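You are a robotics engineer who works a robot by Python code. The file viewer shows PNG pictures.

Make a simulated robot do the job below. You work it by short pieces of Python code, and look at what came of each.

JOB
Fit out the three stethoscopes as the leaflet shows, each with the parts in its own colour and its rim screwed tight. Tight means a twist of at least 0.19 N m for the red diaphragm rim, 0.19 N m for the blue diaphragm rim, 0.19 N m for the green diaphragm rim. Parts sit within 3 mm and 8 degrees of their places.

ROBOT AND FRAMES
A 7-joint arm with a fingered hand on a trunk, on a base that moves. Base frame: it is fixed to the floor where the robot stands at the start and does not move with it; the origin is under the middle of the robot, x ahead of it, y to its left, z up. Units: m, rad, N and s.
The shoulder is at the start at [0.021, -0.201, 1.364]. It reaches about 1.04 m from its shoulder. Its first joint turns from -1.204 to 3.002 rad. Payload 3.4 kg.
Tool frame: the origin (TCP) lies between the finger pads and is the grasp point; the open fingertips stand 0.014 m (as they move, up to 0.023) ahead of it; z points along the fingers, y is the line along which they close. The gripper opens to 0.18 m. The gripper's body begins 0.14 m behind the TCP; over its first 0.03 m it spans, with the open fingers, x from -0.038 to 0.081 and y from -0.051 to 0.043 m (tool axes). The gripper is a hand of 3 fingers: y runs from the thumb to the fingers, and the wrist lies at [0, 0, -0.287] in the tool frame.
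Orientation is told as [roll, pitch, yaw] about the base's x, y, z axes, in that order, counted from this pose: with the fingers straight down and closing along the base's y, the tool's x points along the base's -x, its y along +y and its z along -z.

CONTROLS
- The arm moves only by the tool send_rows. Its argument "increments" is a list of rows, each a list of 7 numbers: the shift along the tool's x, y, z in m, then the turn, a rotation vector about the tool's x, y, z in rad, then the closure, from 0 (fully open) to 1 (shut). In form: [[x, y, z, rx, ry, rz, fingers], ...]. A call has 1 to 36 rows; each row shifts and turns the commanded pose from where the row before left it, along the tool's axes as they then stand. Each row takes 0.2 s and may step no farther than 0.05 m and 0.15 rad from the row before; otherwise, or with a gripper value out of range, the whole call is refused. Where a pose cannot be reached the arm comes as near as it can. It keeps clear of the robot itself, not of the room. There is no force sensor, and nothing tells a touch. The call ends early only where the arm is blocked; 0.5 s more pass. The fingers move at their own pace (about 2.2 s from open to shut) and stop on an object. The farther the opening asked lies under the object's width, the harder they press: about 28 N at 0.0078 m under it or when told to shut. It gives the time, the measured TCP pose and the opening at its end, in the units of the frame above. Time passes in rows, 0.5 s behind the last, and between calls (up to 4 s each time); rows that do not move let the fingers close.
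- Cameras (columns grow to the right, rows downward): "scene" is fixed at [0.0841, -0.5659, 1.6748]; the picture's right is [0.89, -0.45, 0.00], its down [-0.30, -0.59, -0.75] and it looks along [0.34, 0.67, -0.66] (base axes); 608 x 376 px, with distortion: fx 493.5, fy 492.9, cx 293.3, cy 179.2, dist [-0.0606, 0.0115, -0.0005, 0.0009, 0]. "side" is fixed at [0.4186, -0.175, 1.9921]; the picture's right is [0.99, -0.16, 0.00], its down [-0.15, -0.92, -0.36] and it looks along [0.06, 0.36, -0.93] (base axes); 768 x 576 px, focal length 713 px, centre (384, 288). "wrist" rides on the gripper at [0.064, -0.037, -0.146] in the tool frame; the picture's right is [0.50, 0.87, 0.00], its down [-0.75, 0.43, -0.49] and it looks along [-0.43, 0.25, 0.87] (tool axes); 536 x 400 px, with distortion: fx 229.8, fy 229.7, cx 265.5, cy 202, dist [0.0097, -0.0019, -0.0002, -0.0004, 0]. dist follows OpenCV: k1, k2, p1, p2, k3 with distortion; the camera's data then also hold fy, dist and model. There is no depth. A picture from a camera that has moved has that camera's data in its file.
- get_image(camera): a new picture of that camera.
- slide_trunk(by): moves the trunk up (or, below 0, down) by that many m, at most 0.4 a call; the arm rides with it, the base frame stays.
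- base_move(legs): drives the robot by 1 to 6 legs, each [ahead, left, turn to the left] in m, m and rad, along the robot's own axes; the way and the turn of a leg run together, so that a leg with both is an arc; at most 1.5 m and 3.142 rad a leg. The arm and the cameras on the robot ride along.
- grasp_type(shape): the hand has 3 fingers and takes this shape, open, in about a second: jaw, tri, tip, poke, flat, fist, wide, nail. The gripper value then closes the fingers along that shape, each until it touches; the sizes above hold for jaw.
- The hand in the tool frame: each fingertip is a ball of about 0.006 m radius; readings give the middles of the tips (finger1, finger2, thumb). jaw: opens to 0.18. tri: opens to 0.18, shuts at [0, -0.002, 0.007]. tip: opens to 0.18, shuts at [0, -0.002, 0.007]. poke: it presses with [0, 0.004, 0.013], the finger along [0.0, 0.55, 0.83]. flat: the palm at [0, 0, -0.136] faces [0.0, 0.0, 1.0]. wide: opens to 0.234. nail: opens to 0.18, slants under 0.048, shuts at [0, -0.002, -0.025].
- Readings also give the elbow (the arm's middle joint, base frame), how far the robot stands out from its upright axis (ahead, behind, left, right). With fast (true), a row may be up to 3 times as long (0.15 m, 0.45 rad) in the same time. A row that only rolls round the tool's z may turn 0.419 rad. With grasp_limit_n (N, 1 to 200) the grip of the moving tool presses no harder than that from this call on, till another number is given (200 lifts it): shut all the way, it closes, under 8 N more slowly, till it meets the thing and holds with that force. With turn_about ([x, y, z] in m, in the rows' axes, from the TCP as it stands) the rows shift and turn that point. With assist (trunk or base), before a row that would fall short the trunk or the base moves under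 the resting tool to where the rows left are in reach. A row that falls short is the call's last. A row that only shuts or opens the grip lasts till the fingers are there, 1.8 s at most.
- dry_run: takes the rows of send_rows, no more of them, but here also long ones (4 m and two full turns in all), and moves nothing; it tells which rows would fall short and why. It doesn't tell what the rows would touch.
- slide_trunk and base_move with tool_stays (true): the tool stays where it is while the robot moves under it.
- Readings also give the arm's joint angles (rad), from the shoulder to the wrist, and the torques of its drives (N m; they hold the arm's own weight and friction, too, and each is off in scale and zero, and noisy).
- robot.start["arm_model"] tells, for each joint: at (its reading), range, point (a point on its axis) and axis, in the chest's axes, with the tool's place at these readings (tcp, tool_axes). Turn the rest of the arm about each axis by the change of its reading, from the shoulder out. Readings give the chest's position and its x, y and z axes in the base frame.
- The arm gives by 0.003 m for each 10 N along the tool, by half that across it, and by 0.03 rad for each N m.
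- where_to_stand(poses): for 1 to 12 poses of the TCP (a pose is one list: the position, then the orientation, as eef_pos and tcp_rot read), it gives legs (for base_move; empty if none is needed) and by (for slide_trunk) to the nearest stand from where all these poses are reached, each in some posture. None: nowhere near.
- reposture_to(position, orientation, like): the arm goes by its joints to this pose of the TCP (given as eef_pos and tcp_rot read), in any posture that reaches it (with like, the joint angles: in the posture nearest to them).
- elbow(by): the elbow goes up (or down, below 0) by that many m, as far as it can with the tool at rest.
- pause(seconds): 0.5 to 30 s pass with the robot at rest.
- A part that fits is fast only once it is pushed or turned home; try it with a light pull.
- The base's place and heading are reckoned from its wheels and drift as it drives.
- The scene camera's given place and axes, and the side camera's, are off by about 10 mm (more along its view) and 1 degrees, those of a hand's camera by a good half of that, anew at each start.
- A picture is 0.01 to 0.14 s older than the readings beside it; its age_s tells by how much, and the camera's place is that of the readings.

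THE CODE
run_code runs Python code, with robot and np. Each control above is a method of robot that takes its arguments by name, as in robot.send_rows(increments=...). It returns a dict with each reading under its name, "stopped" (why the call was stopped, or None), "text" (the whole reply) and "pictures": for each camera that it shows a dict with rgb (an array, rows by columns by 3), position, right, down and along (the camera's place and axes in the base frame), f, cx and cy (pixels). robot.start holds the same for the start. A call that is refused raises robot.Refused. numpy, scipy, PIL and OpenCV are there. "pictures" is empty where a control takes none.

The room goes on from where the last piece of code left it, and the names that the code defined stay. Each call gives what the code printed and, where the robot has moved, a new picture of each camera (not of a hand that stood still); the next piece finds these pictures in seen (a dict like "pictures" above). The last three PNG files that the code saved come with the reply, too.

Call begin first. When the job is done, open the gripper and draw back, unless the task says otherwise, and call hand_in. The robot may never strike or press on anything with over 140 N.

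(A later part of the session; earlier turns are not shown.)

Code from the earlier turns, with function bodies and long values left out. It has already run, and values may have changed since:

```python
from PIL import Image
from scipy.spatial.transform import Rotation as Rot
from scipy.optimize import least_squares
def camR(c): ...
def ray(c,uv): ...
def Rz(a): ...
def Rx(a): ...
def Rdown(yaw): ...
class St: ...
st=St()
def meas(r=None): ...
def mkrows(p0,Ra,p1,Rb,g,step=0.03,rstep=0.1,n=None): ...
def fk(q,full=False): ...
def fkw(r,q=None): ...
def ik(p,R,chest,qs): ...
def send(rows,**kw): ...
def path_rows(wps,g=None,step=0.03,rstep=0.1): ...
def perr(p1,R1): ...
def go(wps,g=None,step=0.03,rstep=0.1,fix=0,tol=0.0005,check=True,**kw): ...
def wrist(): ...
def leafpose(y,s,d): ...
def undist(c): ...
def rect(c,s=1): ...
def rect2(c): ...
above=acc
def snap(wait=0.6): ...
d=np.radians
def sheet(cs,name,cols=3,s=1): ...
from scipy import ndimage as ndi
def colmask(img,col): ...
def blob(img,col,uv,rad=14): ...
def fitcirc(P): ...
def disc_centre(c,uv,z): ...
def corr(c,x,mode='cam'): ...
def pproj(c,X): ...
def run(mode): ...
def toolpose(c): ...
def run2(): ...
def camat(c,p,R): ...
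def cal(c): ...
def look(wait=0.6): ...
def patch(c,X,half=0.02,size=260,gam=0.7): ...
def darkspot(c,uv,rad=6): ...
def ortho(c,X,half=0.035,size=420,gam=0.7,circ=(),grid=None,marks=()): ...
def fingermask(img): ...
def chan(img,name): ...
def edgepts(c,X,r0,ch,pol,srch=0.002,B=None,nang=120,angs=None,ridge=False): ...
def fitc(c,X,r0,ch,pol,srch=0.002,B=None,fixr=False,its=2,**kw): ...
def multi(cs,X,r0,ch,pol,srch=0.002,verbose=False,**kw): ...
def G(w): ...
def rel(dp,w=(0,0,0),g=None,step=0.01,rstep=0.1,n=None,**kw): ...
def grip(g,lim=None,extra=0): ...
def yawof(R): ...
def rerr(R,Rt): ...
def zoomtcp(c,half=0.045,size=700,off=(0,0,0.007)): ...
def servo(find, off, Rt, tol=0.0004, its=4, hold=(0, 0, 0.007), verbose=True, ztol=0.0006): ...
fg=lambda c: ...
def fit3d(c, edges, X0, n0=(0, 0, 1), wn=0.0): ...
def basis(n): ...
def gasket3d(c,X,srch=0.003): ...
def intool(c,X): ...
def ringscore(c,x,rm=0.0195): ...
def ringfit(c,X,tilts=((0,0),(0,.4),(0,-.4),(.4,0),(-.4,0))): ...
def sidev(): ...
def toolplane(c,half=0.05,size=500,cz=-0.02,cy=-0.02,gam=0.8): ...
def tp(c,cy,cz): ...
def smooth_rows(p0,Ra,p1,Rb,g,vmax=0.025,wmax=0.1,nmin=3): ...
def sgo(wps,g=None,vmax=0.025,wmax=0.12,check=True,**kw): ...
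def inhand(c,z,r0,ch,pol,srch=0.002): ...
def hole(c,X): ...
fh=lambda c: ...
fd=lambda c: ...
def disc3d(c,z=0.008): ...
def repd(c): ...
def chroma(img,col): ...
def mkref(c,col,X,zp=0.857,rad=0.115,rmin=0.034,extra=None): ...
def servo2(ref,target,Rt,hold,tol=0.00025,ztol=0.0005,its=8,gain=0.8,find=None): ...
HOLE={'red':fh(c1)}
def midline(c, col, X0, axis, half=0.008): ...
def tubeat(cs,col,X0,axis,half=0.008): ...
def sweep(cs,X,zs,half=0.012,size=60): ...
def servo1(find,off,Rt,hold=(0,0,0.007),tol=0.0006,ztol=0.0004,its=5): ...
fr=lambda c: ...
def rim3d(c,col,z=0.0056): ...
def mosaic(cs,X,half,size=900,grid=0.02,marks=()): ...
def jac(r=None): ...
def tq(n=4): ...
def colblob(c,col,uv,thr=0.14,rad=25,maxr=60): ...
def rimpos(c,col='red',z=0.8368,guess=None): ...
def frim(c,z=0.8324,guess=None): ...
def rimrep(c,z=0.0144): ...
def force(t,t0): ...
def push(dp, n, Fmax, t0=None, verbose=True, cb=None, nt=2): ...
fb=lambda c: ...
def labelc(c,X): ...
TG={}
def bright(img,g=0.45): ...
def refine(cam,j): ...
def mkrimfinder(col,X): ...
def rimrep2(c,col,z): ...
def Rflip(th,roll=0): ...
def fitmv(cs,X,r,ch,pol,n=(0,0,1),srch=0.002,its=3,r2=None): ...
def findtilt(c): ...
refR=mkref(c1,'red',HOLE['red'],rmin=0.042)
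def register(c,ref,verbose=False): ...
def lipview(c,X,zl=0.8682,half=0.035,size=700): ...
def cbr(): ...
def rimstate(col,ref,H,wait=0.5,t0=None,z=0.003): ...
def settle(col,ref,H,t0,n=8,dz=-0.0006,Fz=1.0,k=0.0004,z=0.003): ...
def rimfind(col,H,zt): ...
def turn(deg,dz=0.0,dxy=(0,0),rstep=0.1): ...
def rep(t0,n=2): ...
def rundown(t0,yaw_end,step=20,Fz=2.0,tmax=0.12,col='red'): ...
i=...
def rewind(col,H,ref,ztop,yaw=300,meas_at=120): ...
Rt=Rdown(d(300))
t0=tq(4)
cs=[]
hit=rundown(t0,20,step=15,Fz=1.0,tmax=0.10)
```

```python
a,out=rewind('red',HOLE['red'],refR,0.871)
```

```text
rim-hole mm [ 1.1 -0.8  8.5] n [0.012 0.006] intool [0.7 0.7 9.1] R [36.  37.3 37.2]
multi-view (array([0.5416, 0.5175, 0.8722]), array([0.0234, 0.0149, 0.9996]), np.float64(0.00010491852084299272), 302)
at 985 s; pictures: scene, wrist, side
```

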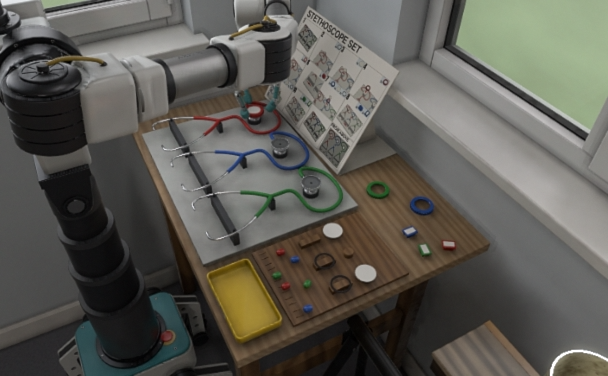

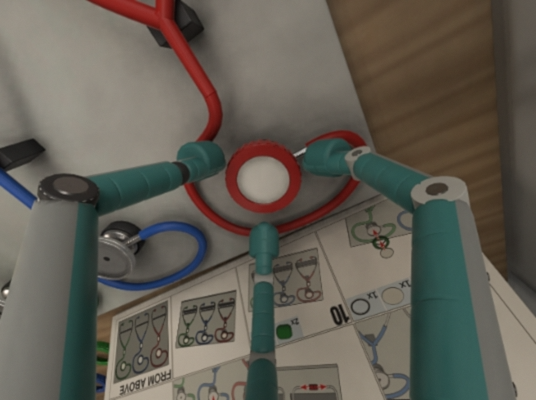

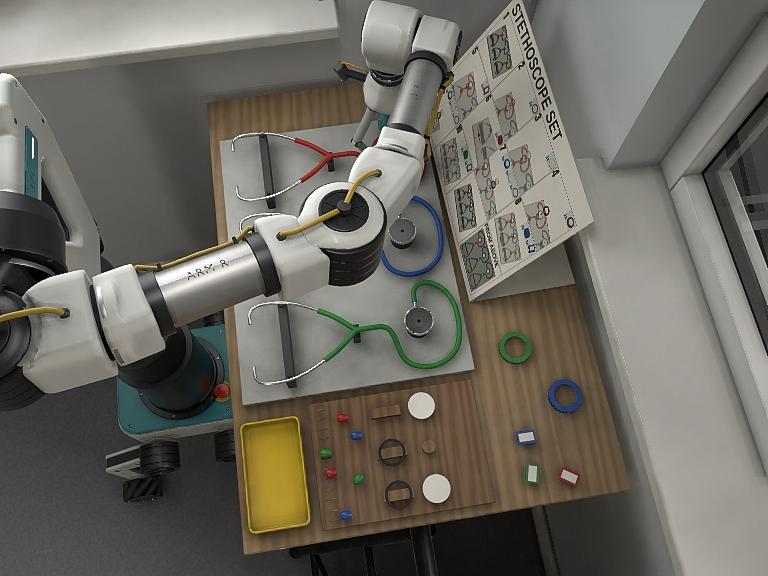

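```python
def rimh(cr,col,H,z0=0.871):
    a=fitmv([cr],np.r_[H[:2],z0],0.019,col,1,srch=0.003);o=np.array(cr['position']);v=a[0]-o
    s=((H[:2]-o[:2])@v[:2])/(v[:2]@v[:2]);X=o+s*v;return X
def stroke(col,H,ztop,lim=4,yaw=300,end=20,step=20,tmax=0.10,Fz=0.0):
    Rt=Rdown(d(yaw))
    c,e=servo1(rimfind(col,H,ztop),[0,0,0],Rt,hold=(0,0,0.0045),tol=0.0006,ztol=0.0007,its=4)
    t0=tq(4);print('t0',t0)
    grip(1.0,lim=lim,extra=2)
    return rundown(t0,end,step=step,Fz=Fz,tmax=tmax,col=col),t0
cs=[]
hit,t0=stroke('red',HOLE['red'],0.8713);print(hit)
if not hit:
    a,out=rewind('red',HOLE['red'],refR,0.871);print(rimh(register(out[0],refR),'red',HOLE['red']))
```

```text
servo err mm [-2.17  0.65 -8.52] rot [ 0.0024  0.0027 -0.0015]
servo err mm [ 0.2  -0.05 -0.62] rot [ 0.0023  0.0027 -0.0018]
t0 [23.73   -2.9425  7.655   0.8425  0.89    0.03    0.1475]
yaw 300.1 P [0.5411 0.5178 0.8765] F [-0.3  0.  -0.3] t7 -0.018 R [32.  32.4 32.9]
yaw 280.2 P [0.5415 0.5177 0.8764] F [-0.3  0.1 -0. ] t7 0.022 R [32.  33.3 32.9]
     inhand [ 0.2 -0.3  4. ] 0.01917
yaw 260.4 P [0.5407 0.518  0.8764] F [ 1.8 -0.9 -0.2] t7 0.037 R [32.4 33.3 31.4]
     inhand [-0.   0.5  4. ] 0.01913
yaw 240.1 P [0.5412 0.5176 0.8765] F [ 0.1  0.1 -0.1] t7 0.017 R [32.5 32.8 31.4]
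     inhand [0.4 0.  4. ] 0.01914
yaw 220.3 P [0.5415 0.5175 0.8763] F [-0.2 -0.2  0.1] t7 0.008 R [32.5 34.  32.7]
     inhand [ 0.1 -0.2  4. ] 0.01919
yaw 200.1 P [0.5408 0.5176 0.8764] F [ 2.3 -1.2 -0.1] t7 0.017 R [32.5 32.1 31.4]
     inhand [0.7 0.2 4. ] 0.01918
yaw 180.4 P [0.5416 0.5166 0.8751] F [-0.4 -0.1 -0.5] t7 -0.018 R [33.4 33.7 31.4]
     inhand [-0.2  0.4  4. ] 0.01927
yaw 160.1 P [0.5422 0.5179 0.8757] F [-0.8 -0.1 -0.9] t7 0.032 R [32.8 33.7 33.2]
     inhand [-0.  0.  4.] 0.0192
yaw 140.5 P [0.542  0.5179 0.8765] F [-1.   0.4 -0.2] t7 0.187 R [33.2 33.4 33.2]
     inhand [0.6 0.3 4. ] 0.01912
True
at 1011 s; pictures: scene, wrist, side
```

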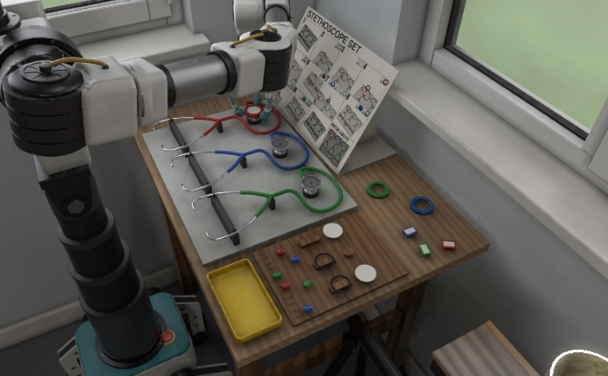

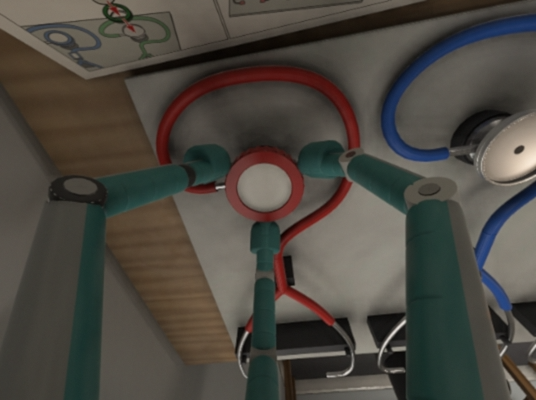

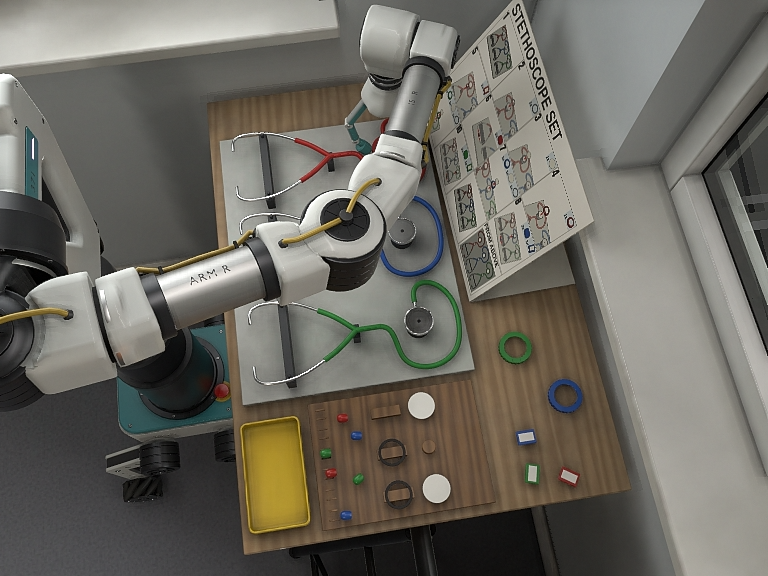

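```python
rep(t0,4)
grip(1.0,lim=9,extra=1)
F,t7=rep(t0,4)
cs=[look(0)]
for i in range(10):
    if t7>0.30: break
    turn(2.0);F,t7=rep(t0,4);cs.append(look(0))
sheet([np.array(zoomtcp(c,0.04,500)) for c in (cs[0],cs[len(cs)//2],cs[-1])],'a.png',3)
```

```text
yaw 140.5 P [0.5422 0.5177 0.8765] F [-0.5  0.3 -0. ] t7 0.195 R [32.3 33.  33.2]
yaw 140.5 P [0.541  0.518  0.8746] F [ 1.   0.6 -0.5] t7 0.195 R [31.6 32.  32.4]
yaw 138.8 P [0.5411 0.5181 0.8745] F [ 0.3  0.3 -0.3] t7 0.205 R [31.6 32.8 31.1]
yaw 136.7 P [0.541  0.5178 0.8745] F [1.  1.6 0.1] t7 0.245 R [31.6 32.8 31.5]
yaw 134.8 P [0.541  0.5179 0.8744] F [0.9 1.4 0.3] t7 0.257 R [31.9 32.8 31.5]
yaw 132.7 P [0.5411 0.518  0.8745] F [ 0.2  0.2 -0.1] t7 0.287 R [32.8 32.8 31.5]
yaw 130.7 P [0.5408 0.5179 0.8744] F [ 0.4  0.2 -0.2] t7 0.292 R [32.8 32.8 31.5]
yaw 128.7 P [0.5408 0.5175 0.8744] F [ 1.7  1.3 -0. ] t7 0.332 R [31.4 32.8 31.5]
at 1032 s; pictures: scene, wrist, side, a.png
```

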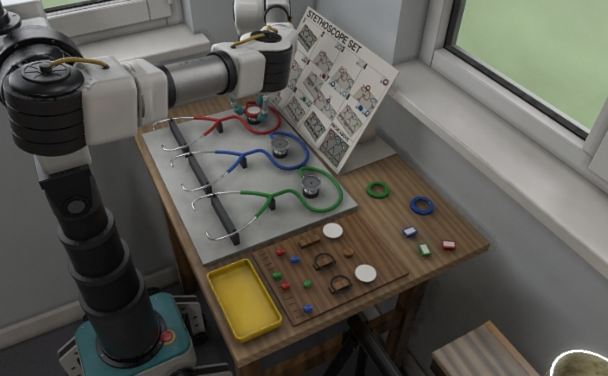

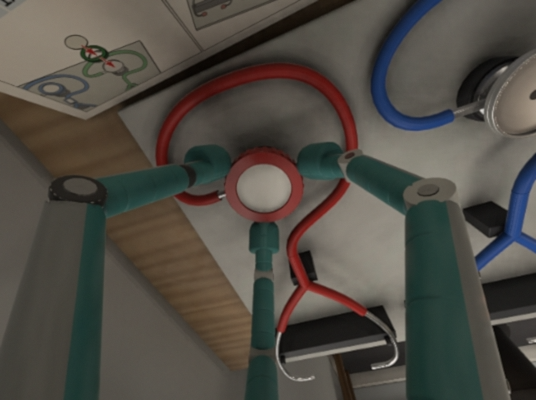

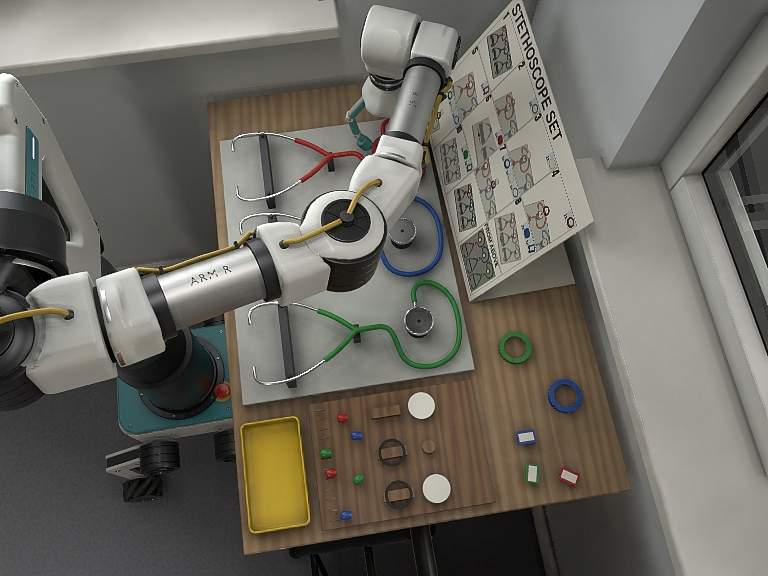

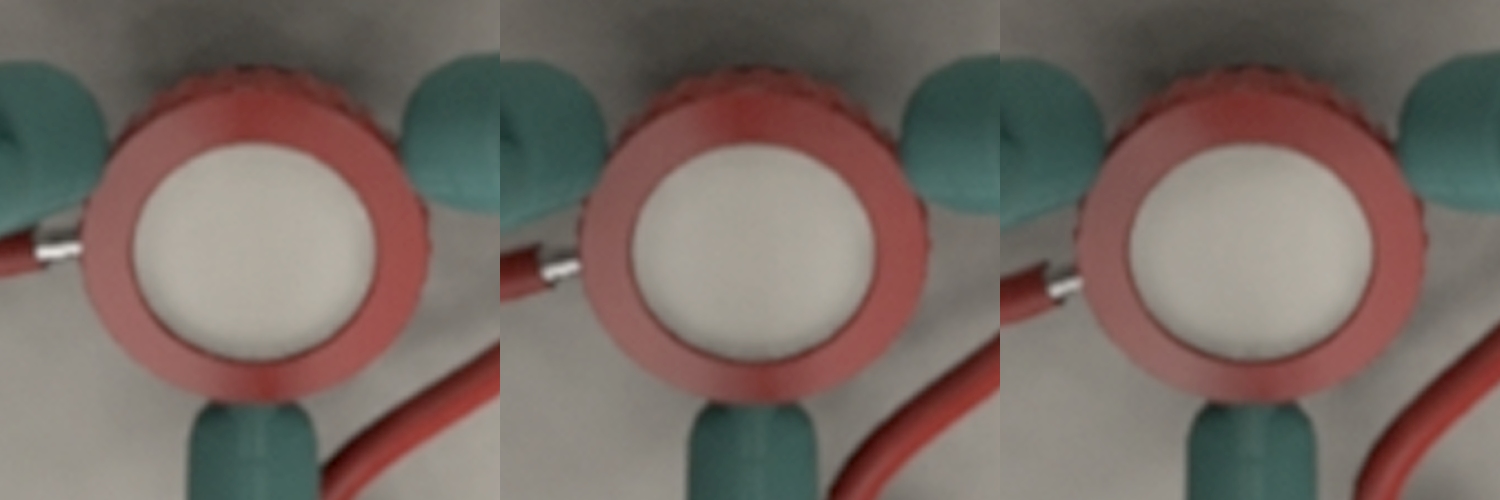

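```python
grip(G(0.062),extra=1);rep(t0,4)
rel([0,0,0.009],step=0.003)
sgo([(np.r_[HOLE['red'][:2],0.8835],Rdown(d(120)))])
c=look();print(rimh(register(c,refR),'red',HOLE['red']))
# survey of the tag seat and ear tubes of red
SV2=[]
for p,yw in [((0.455,0.518,0.905),120),((0.455,0.518,0.905),180),((0.455,0.518,0.905),240),((0.455,0.518,0.905),300)]:
    sgo([(np.array(p),Rdown(d(yw)))],wmax=0.25);SV2.append(look())
sheet([ortho(c,[0.455,0.518,0.8675],0.045,450,grid=0.01) for c in SV2],'a.png',4)
Image.fromarray(np.array(above)).save('b.png')
```

```text
yaw 128.3 P [0.5407 0.5174 0.8745] F [ 0.3 -0.2  0.1] t7 -0.013 R [37.9 38.  36.3]
[0.5418 0.5173 0.8705]
Traceback (most recent call last):
  File "code112", line 10, in <module>
    Image.fromarray(np.array(above)).save('b.png')
    ~~~~~~~~~~~~~~~^^^^^^^^^^^^^^^^^
TypeError: Cannot handle this data type: (1, 1, 3), <f8
at 1048 s; pictures: scene, wrist, side, a.png
```

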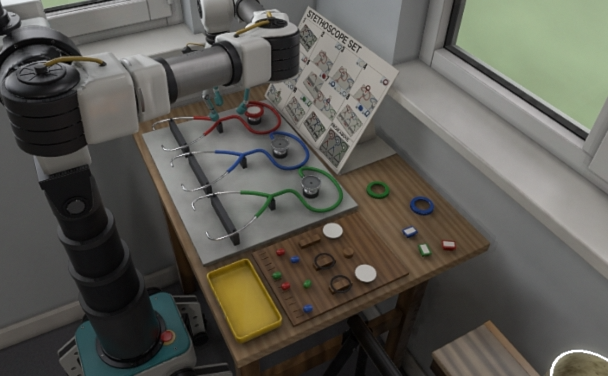

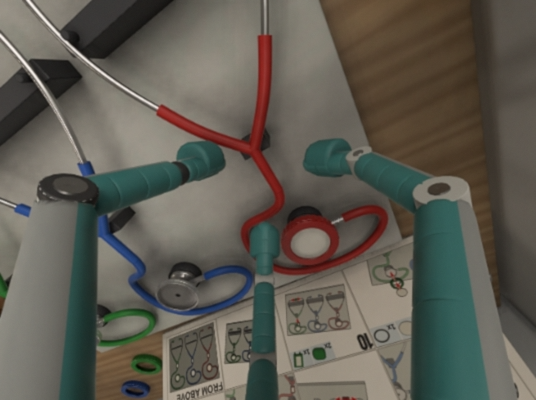

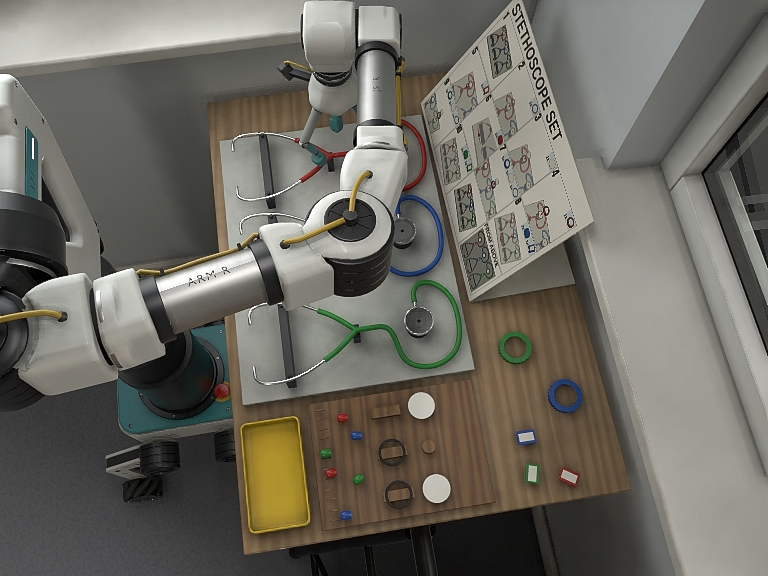

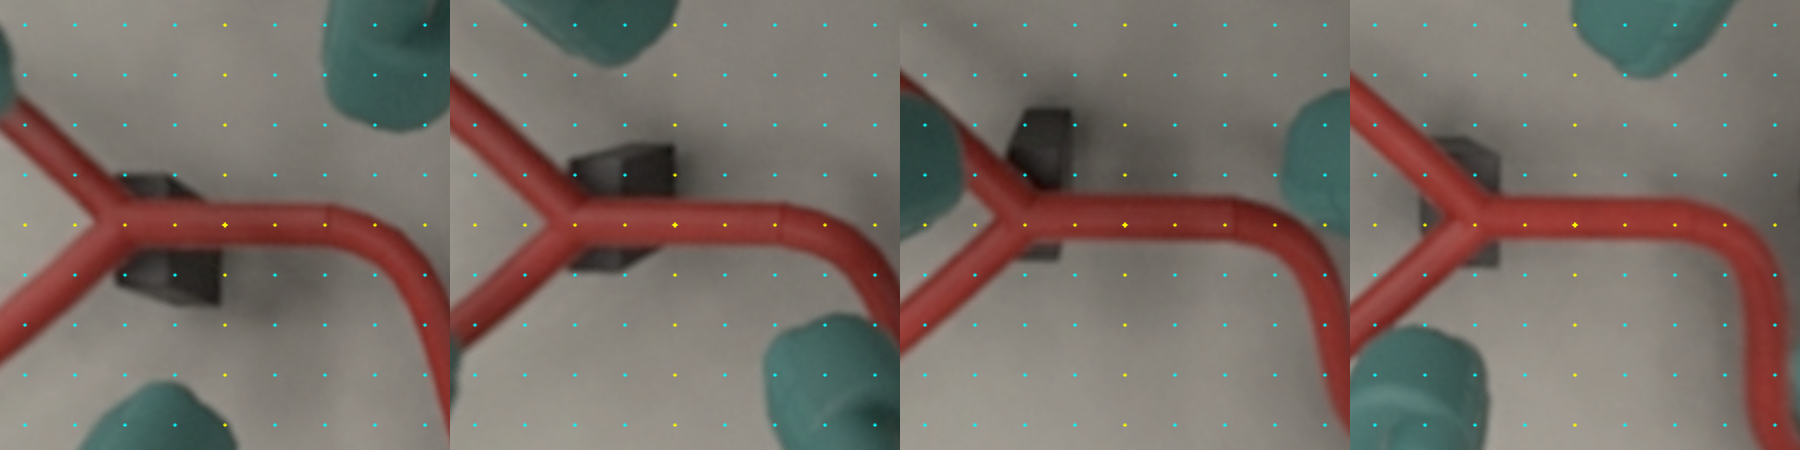

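```python
print(np.array(above).shape,np.array(above).max())
A=np.array(above);A=(A/A.max()*255).clip(0,255).astype(np.uint8)
Image.fromarray(A).save('b.png')
import os;print([f for f in os.listdir('.') if f.endswith('.png')])
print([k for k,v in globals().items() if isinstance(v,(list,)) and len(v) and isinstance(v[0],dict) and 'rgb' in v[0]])
```

```text
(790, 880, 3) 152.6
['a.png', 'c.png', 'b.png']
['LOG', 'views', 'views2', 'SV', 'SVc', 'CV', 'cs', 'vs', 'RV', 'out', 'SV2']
at 1048 s; pictures: b.png
```

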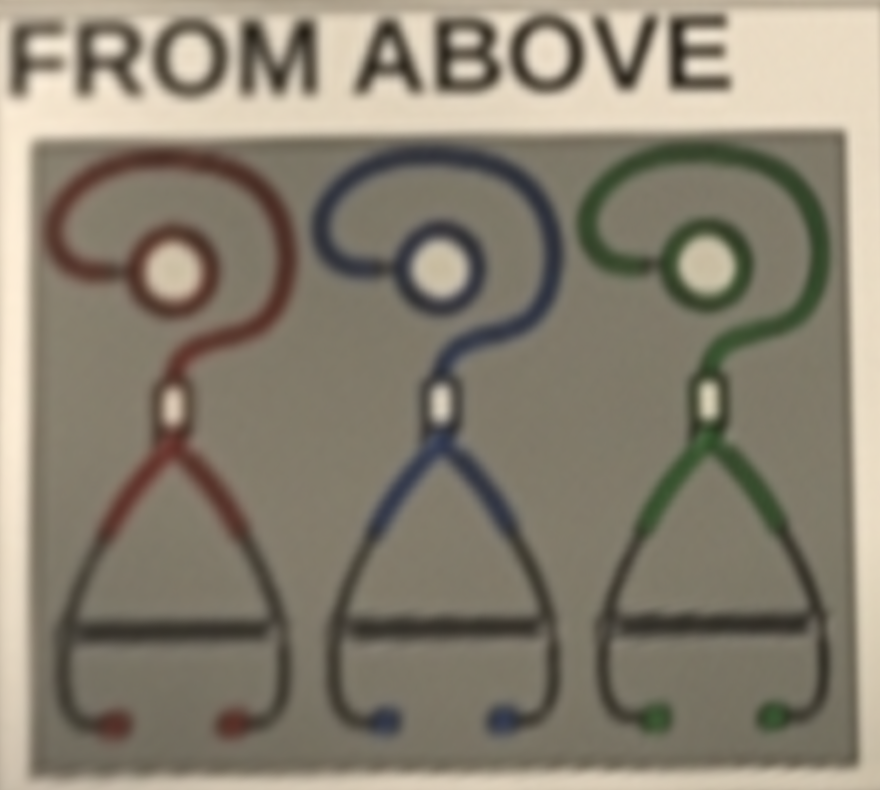

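```python
def dry(wps):
    dd=robot.dry_run(increments=path_rows(wps,st.grip,0.08,0.25));return dd['text']
for yw in (300,240,180,120,60):
    print(yw,dry([(np.array([0.40,0.518,0.915]),Rdown(d(220))),(np.array([0.33,0.518,0.915]),Rdown(d((220+yw)/2))),(np.array([0.265,0.518,0.915]),Rdown(d(yw)))])[:400])
print(st.r['text'])
```

```text
300 every row is in reach
fingertips at the last pose, as now bent (base frame): [[0.266, 0.555, 0.908], [0.298, 0.5, 0.908], [0.233, 0.5, 0.907]]
240 every row is in reach
fingertips at the last pose, as now bent (base frame): [[0.298, 0.536, 0.908], [0.266, 0.481, 0.908], [0.233, 0.537, 0.907]]
180 every row is in reach
fingertips at the last pose, as now bent (base frame): [[0.298, 0.499, 0.908], [0.234, 0.499, 0.907], [0.266, 0.555, 0.908]]
120 every row is in reach
fingertips at the last pose, as now bent (base frame): [[0.265, 0.481, 0.908], [0.233, 0.536, 0.907], [0.298, 0.537, 0.908]]
60 every row is in reach
fingertips at the last pose, as now bent (base frame): [[0.233, 0.5, 0.907], [0.265, 0.555, 0.908], [0.297, 0.5, 0.908]]
t: 1047.7
eef_pos: [0.4552, 0.5174, 0.9042]
tcp_rot: [-0.002, -0.003, -1.048]
gripper_width: 0.0622
shape: tri
fingertips: [[0.0326, 0.0194, 0.0072], [-0.0331, 0.0187, 0.0068], [0.0, -0.0363, 0.0072]]
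joint angles: [1.492, -0.12, -1.707, 1.276, -1.63, 1.428, -2.25]
joint torques: [21.81, -2.27, 8.88, 0.73, 0.9, 0.02, 0.18]
elbow: [0.4275, 0.1668, 1.2481]
trunk travel left (down, up): [-0.394, 0.149]
robot x, y, heading: [0.029, 0.287, 0.011]
stands out: [0.538, 0.284, 0.306, 0.268]
chest position: [0.0373, 0.2868, 1.2883]
chest axes: [[0.9998, 0.0057, -0.0203], [-0.0057, 1.0, 0.0008], [0.0203, -0.0007, 0.9998]]
at 1048 s; pictures: scene, wrist, side
```

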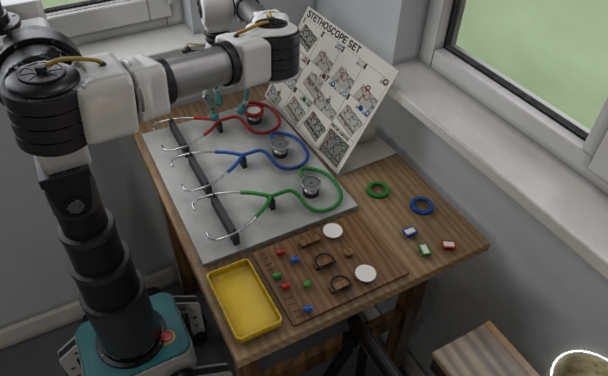

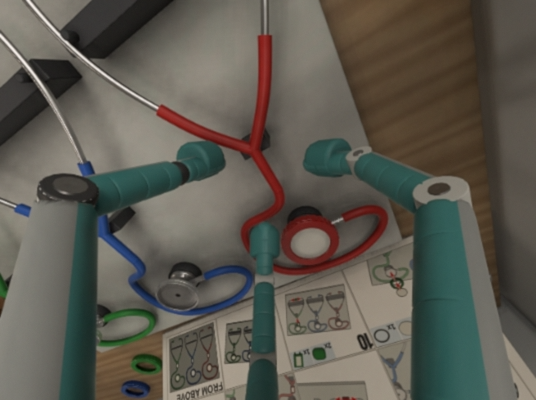

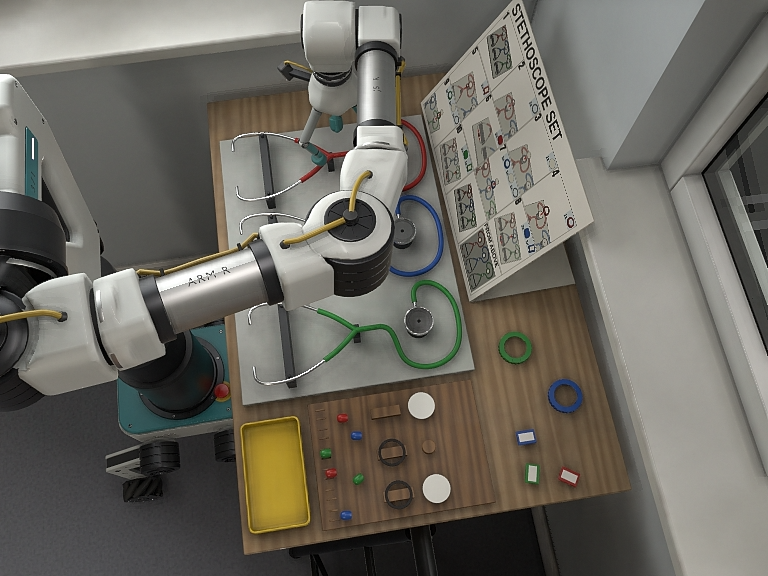

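```python
EV=[]
sgo([(np.array([0.36,0.518,0.915]),Rdown(d(300)))])
for yw in (300,240,180,120,60):
    sgo([(np.array([0.262,0.518,0.903]),Rdown(d(yw)))],wmax=0.25);EV.append(look())
print(EV[-1]['q'])
sheet([ortho(c,[0.27,0.518,0.8675],0.08,560,grid=0.01) for c in EV],'a.png',3)
```

```text
[ 1.215 -0.188 -1.548  1.707 -1.925  1.71   2.396]
at 1062 s; pictures: scene, wrist, side, a.png
```

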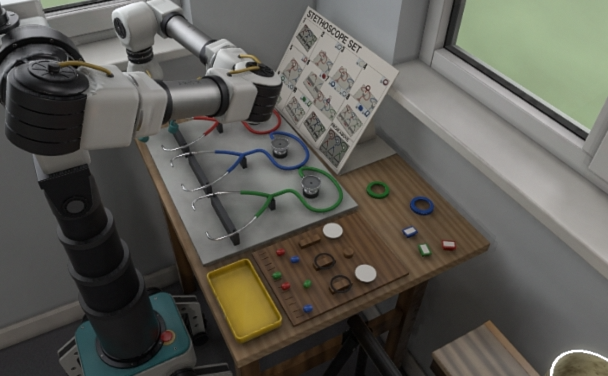

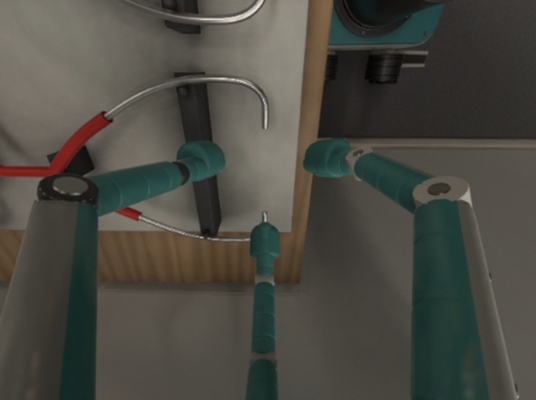

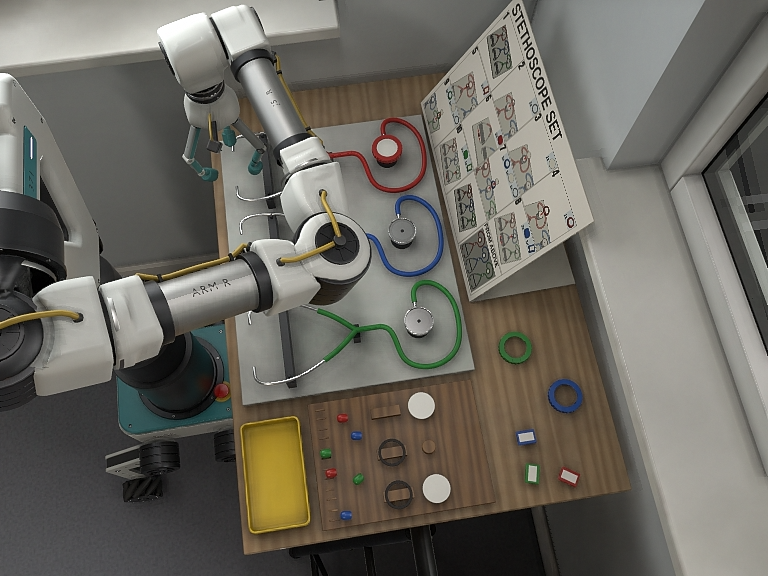

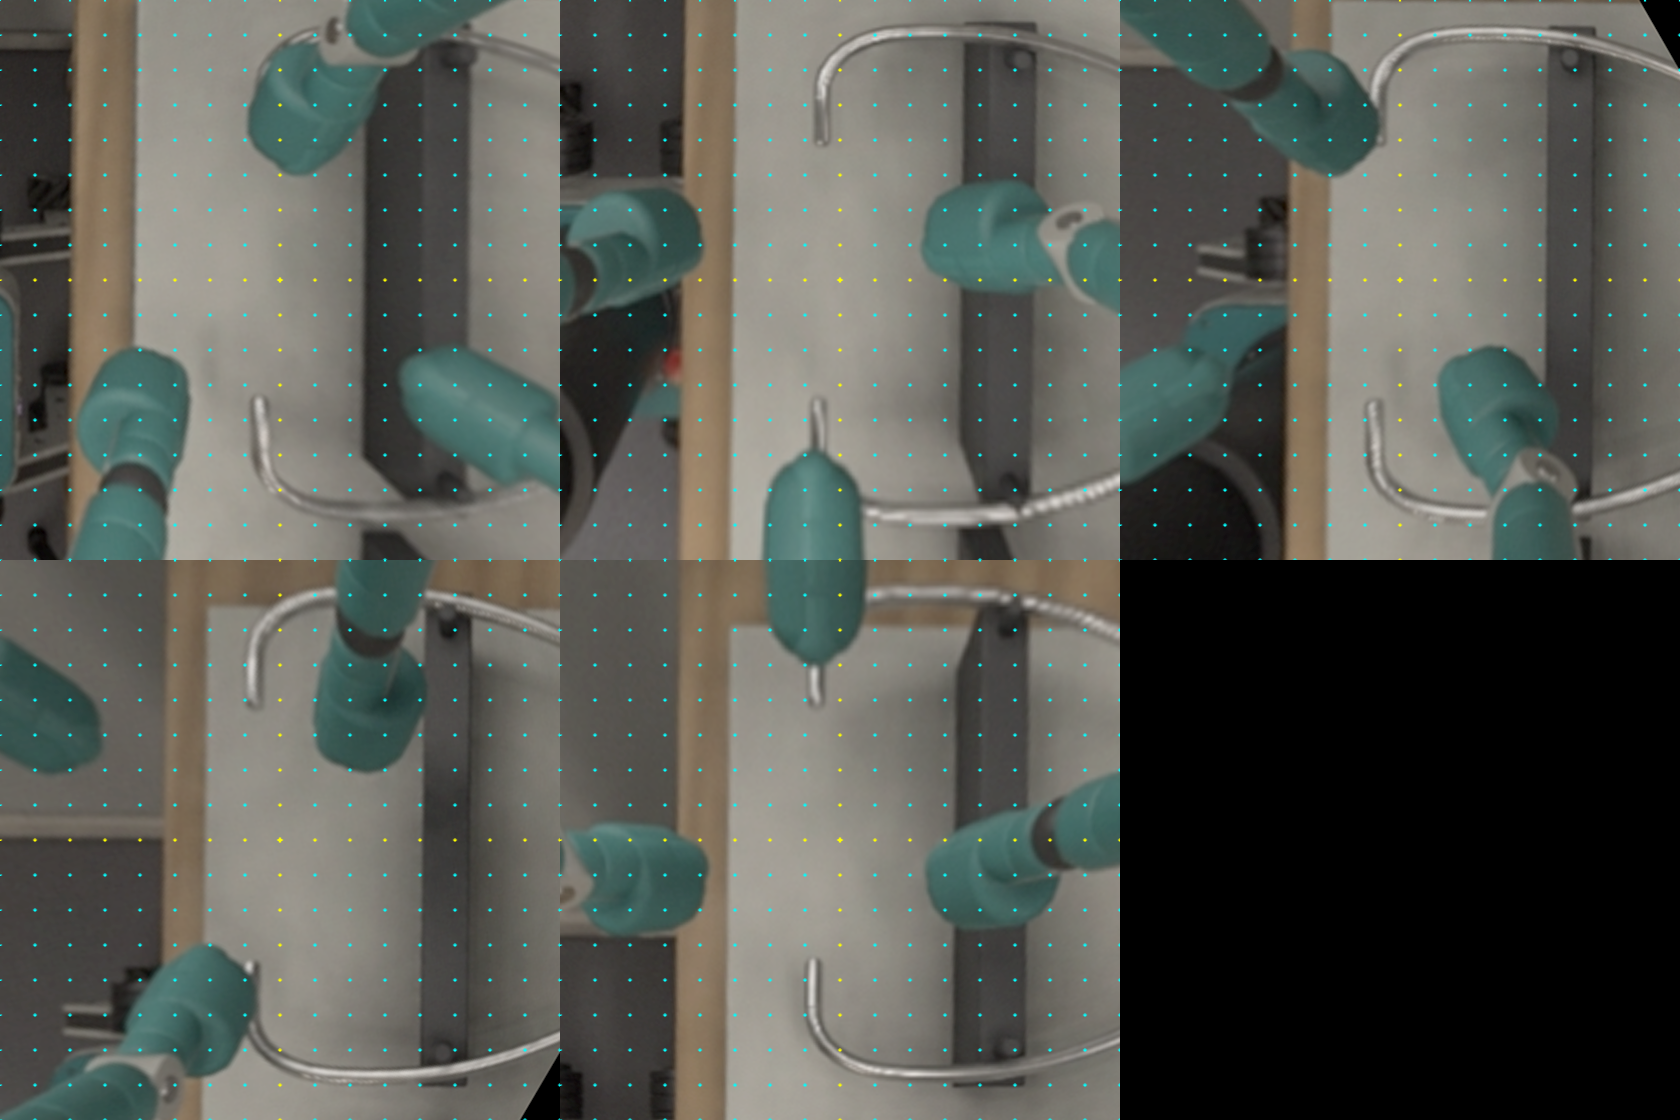

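```python
def Rtilt(yaw,al): return Rdown(d(yaw))@Rx(d(al))
sgo([(np.array([0.30,0.50,0.935]),Rdown(d(75))),(np.array([0.48,0.25,0.935]),Rdown(d(70))),(np.array([0.64,-0.03,0.92]),Rdown(d(57)))],vmax=0.035)
TV=[]
for p,R in [((0.70,-0.09,0.875),Rtilt(57,25)),((0.69,-0.05,0.875),Rdown(d(40))@Rot.from_rotvec(d(30)*np.array([-0.5,-0.866,0])).as_matrix())]:
    print(R[:,2],np.array(p)+R@np.array([0.064,-0.037,-0.146]),np.array(p)+R@np.array([0,0,-0.287]),dry([(np.array(p),R)])[:300])
```

```text
[ 0.3544 -0.2302 -0.9063] [ 0.6415 -0.1283  1.023 ] [ 0.5983 -0.0239  1.1351] every row is in reach
fingertips at the last pose, as now bent (base frame): [[0.669, -0.108, 0.862], [0.704, -0.054, 0.862], [0.729, -0.108, 0.886]]
[ 0.171   0.4698 -0.866 ] [ 0.6432 -0.1788  0.9645] [ 0.6409 -0.1848  1.1236] every row is in reach
fingertips at the last pose, as now bent (base frame): [[0.654, -0.049, 0.861], [0.7, -0.015, 0.889], [0.714, -0.071, 0.861]]
at 1070 s; pictures: scene, wrist, side
```

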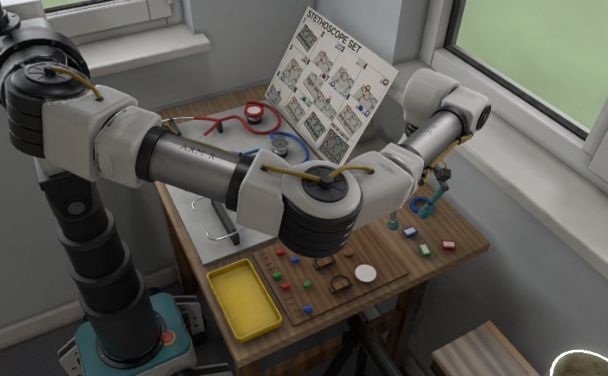

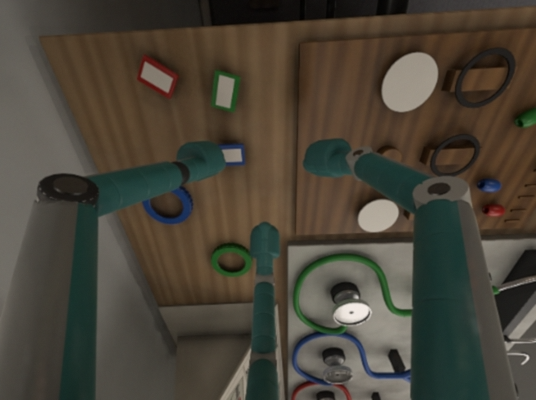

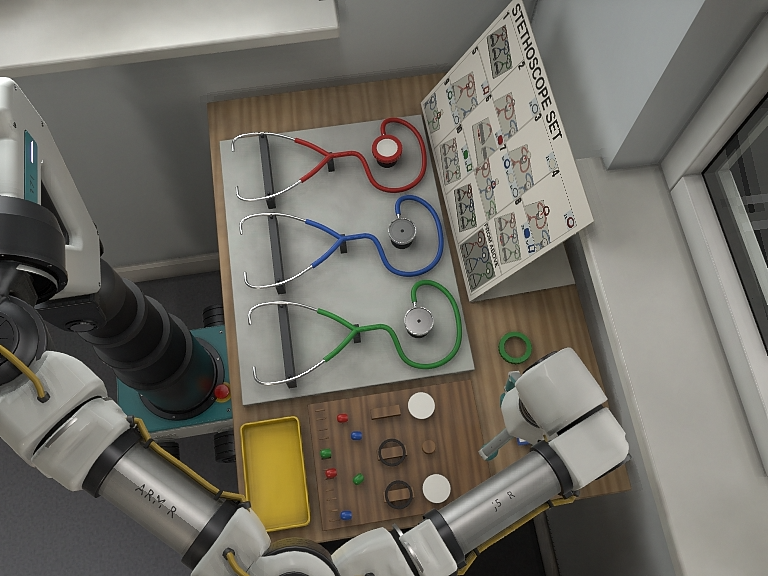

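```python
def Rlean(yaw,al): return Rdown(d(yaw))@Rot.from_rotvec(d(al)*np.array([-0.5,-0.866,0])).as_matrix()
TV=[]
for p,R in [((0.68,-0.07,0.89),Rlean(45,25)),((0.68,-0.085,0.885),Rlean(45,48))]:
    sgo([(np.array(p),R)],vmax=0.02,wmax=0.1);TV.append(look())
    print(TV[-1]['position'],TV[-1]['q'],st.r['elbow'])
c=TV[-1]
sheet([np.array(patch(c,np.array(TG[k][:3])-np.array([0,0,0.005]),0.025,500)) for c in TV for k in ('red','green','blue')],'a.png',3)
print(TG)
```

```text
[ 0.6444 -0.1883  0.9866] [ 1.122  0.922 -1.157  0.935 -1.388  1.347  0.691] [0.2919, -0.2016, 1.1844]
[ 0.6386 -0.232   0.9224] [ 0.946  0.864 -0.976  0.618 -1.025  1.426  0.267] [0.2814, -0.1855, 1.1399]
{'red': array([ 0.73  , -0.1025,  0.833 ]), 'green': array([ 0.6735, -0.0882,  0.833 ]), 'blue': array([ 0.6767, -0.0299,  0.8329])}
at 1075 s; pictures: scene, wrist, side, a.png
```

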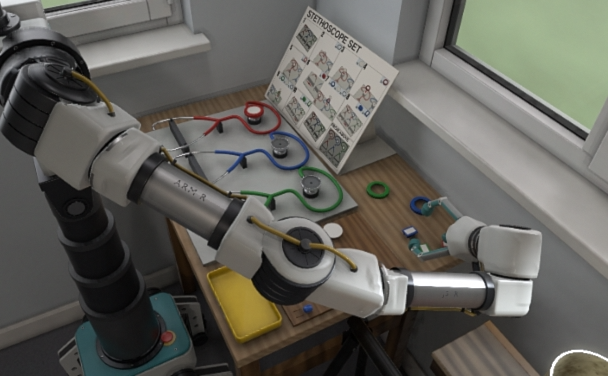

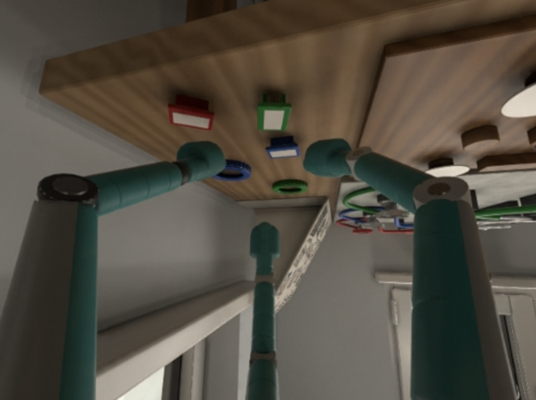

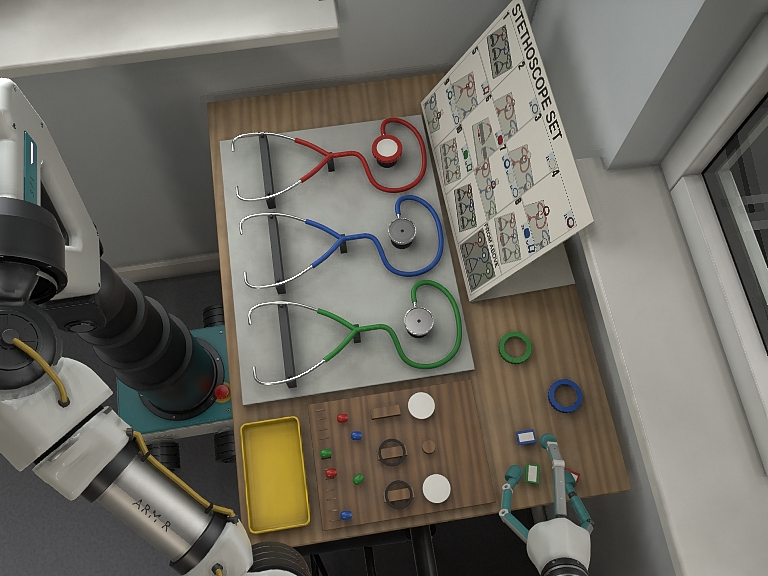

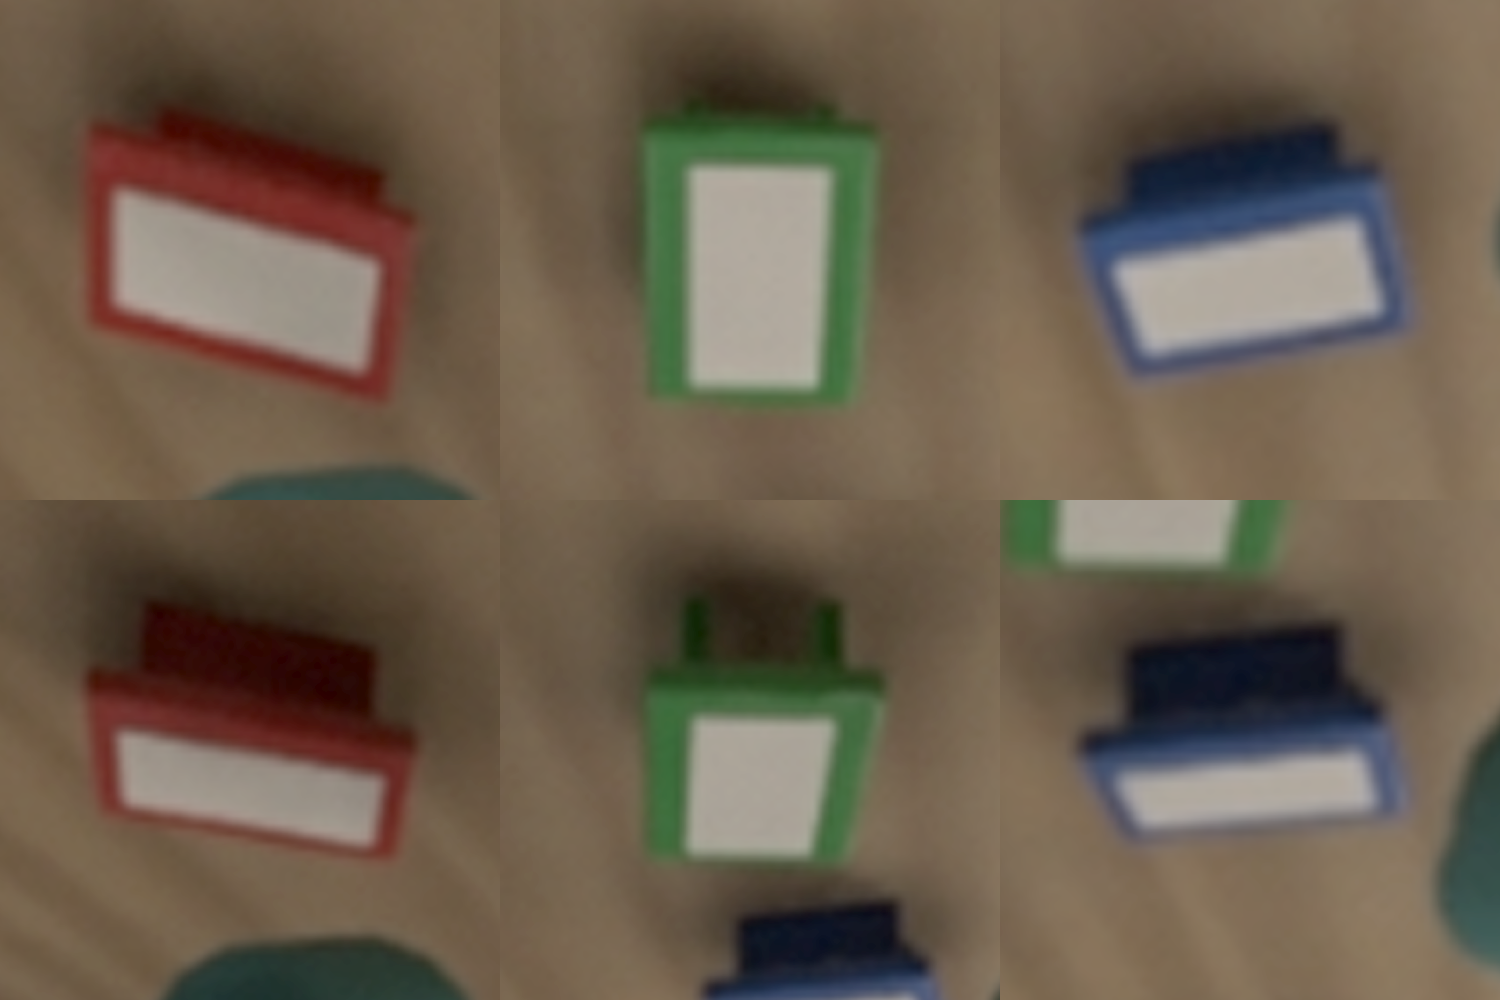

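```python
def rectedges(c,X,Rm,a,b,srch=0.0015):
    I=c['rgb'].astype(float).min(2);fm=fingermask(c['rgb']).astype(np.float32)
    pts=[];nrm=[];sid=[]
    for k,(n_,t_,h,l) in enumerate([((1,0),(0,1),a,b),((-1,0),(0,1),a,b),((0,1),(1,0),b,a),((0,-1),(1,0),b,a)]):
        for s in np.arange(-l+0.002,l-0.0019,0.0007):
            pts.append(np.r_[np.array(n_)*h+np.array(t_)*s,0]);nrm.append(np.r_[n_,0]);sid.append(k)
    pts=np.array(pts)@Rm.T+X;nrm=np.array(nrm,float)@Rm.T;sid=np.array(sid)
    rs=np.arange(-srch-0.001,srch+0.001,0.0001)
    P=pts[:,None]+nrm[:,None]*rs[None,:,None]
    uv=pproj((c['position'],camR(c)),P.reshape(-1,3)).reshape(len(pts),len(rs),2)
    V=ndi.map_coordinates(I,[uv[...,1],uv[...,0]],order=3,mode='nearest');F=ndi.map_coordinates(fm,[uv[...,1],uv[...,0]],order=0,cval=1)
    Gd=-ndi.gaussian_filter1d(V,3,axis=1,order=1);j=Gd[:,10:-10].argmax(1)+10;ii=np.arange(len(pts));stg=Gd[ii,j]
    ok=(F[ii,j]==0)&(j>10)&(j<len(rs)-11)&(stg>max(0.4*np.median(stg),0.8))
    return uv[ii,j][ok],sid[ok]
def fittag(cs,X,Rm,a=0.013,b=0.0065,free='xyw',srch=0.003,its=3):
    # free: letters of x,y,z (in tag axes), w (yaw), p (pitch about tag y), r (roll about tag x), s (size)
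    X=np.array(X,float);Rm=np.array(Rm)
    for it in range(its):
        E=[]
        for c in cs:
            uv,sid=rectedges(c,X,Rm,a,b,srch if it==0 else 0.0012)
            if len(uv)>12: E.append((np.array(c['position']),ray(c,uv),sid))
        if not E: return None
        wt=np.array([0 if k in free else 30 for k in 'xyzrpwss'])*np.array([1,1,1,.02,.02,.02,1,1])
        def f(x):
            R_=Rm@Rot.from_rotvec(x[3:6]).as_matrix();X_=X+Rm@x[:3];out=[]
            for o,D_,sid in E:
                Q=(o+D_*(((X_-o)@R_[:,2])/(D_@R_[:,2]))[:,None]-X_)@R_
                out.append(np.choose(sid,[Q[:,0]-a-x[6],-Q[:,0]-a-x[6],Q[:,1]-b-x[7],-Q[:,1]-b-x[7]]))
            return np.r_[np.concatenate(out),wt*x]
        s=least_squares(f,np.zeros(8),loss='soft_l1',f_scale=0.0002,x_scale=[.001]*3+[.05]*3+[.001]*2)
        X=X+Rm@s.x[:3];Rm=Rm@Rot.from_rotvec(s.x[3:6]).as_matrix();a+=s.x[6];b+=s.x[7]
    return dict(X=X,R=Rm,a=a,b=b,res=np.median(np.abs(s.fun[:-8])),n=len(s.fun)-8,ang=np.degrees(np.arctan2(Rm[1,0],Rm[0,0])))
def ptag(t): print('tag',t['X'].round(4),'ang %.1f'%t['ang'],'n',t['R'][:,2].round(3),'a,b %.2f %.2f'%(t['a']*1e3,t['b']*1e3),'res %.2f'%(t['res']*1e3),t['n'])
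sgo([(np.array((0.68,-0.07,0.89)),Rlean(45,25))],vmax=0.02,wmax=0.1)
sgo([(np.array((0.70,-0.09,0.885)),Rtilt(57,25))],vmax=0.02,wmax=0.1);TV.append(look())
sgo([(np.array((0.727,-0.10,0.868)),Rtilt(57,25))],vmax=0.02,wmax=0.1);TV.append(look())
TT={}
for k,an in (('red',-33),('green',73),('blue',0)):
    t=fittag(TV,TG[k],Rz(d(an)),free='xyzws');ptag(t);TT[k]=t
    for c in TV:
        tt=fittag([c],t['X'],t['R'],t['a'],t['b'],free='xyw')
        if tt: print('   ',end='');ptag(tt)
sheet([np.array(zoomtcp(TV[-1],0.06,700))],'a.png',1)
```

```text
tag [ 0.7298 -0.1021  0.8323] ang -34.2 n [-0.  0.  1.] a,b 12.28 6.85 res 0.20 352
   tag [ 0.7301 -0.1017  0.8323] ang -34.1 n [-0.  0.  1.] a,b 12.28 6.85 res 0.00 90
   tag [ 0.7298 -0.1021  0.8323] ang -34.0 n [-0.  0.  1.] a,b 12.27 6.85 res 0.10 88
   tag [ 0.7299 -0.1021  0.8323] ang -34.4 n [-0.  0.  1.] a,b 12.29 6.86 res 0.09 90
   tag [ 0.7291 -0.102   0.8323] ang -34.2 n [-0.  0.  1.] a,b 12.28 6.84 res 0.09 88
tag [ 0.6729 -0.0877  0.8325] ang 72.8 n [-0.  0.  1.] a,b 12.22 6.68 res 0.19 320
   tag [ 0.6731 -0.0874  0.8325] ang 72.8 n [-0. -0.  1.] a,b 12.23 6.68 res 0.01 88
   tag [ 0.6731 -0.0878  0.8325] ang 72.8 n [0. 0. 1.] a,b 12.22 6.67 res 0.01 88
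   tag [ 0.6729 -0.0877  0.8325] ang 72.5 n [-0.  0.  1.] a,b 12.22 6.68 res 0.01 56
   tag [ 0.6723 -0.0877  0.8325] ang 72.7 n [-0.  0.  1.] a,b 12.22 6.67 res 0.00 88
tag [ 0.677  -0.0292  0.832 ] ang -1.1 n [ 0. -0.  1.] a,b 12.39 6.93 res 0.20 360
   tag [ 0.6772 -0.0288  0.832 ] ang -0.8 n [ 0. -0.  1.] a,b 12.39 6.94 res 0.09 90
   tag [ 0.6771 -0.0293  0.832 ] ang -2.0 n [ 0. -0.  1.] a,b 12.39 6.93 res 0.10 90
   tag [ 0.677  -0.0292  0.832 ] ang -0.7 n [ 0. -0.  1.] a,b 12.39 6.93 res 0.09 90
   tag [ 0.6763 -0.0294  0.832 ] ang -0.9 n [ 0. -0.  1.] a,b 12.39 6.92 res 0.05 90
at 1083 s; pictures: scene, wrist, side, a.png
```

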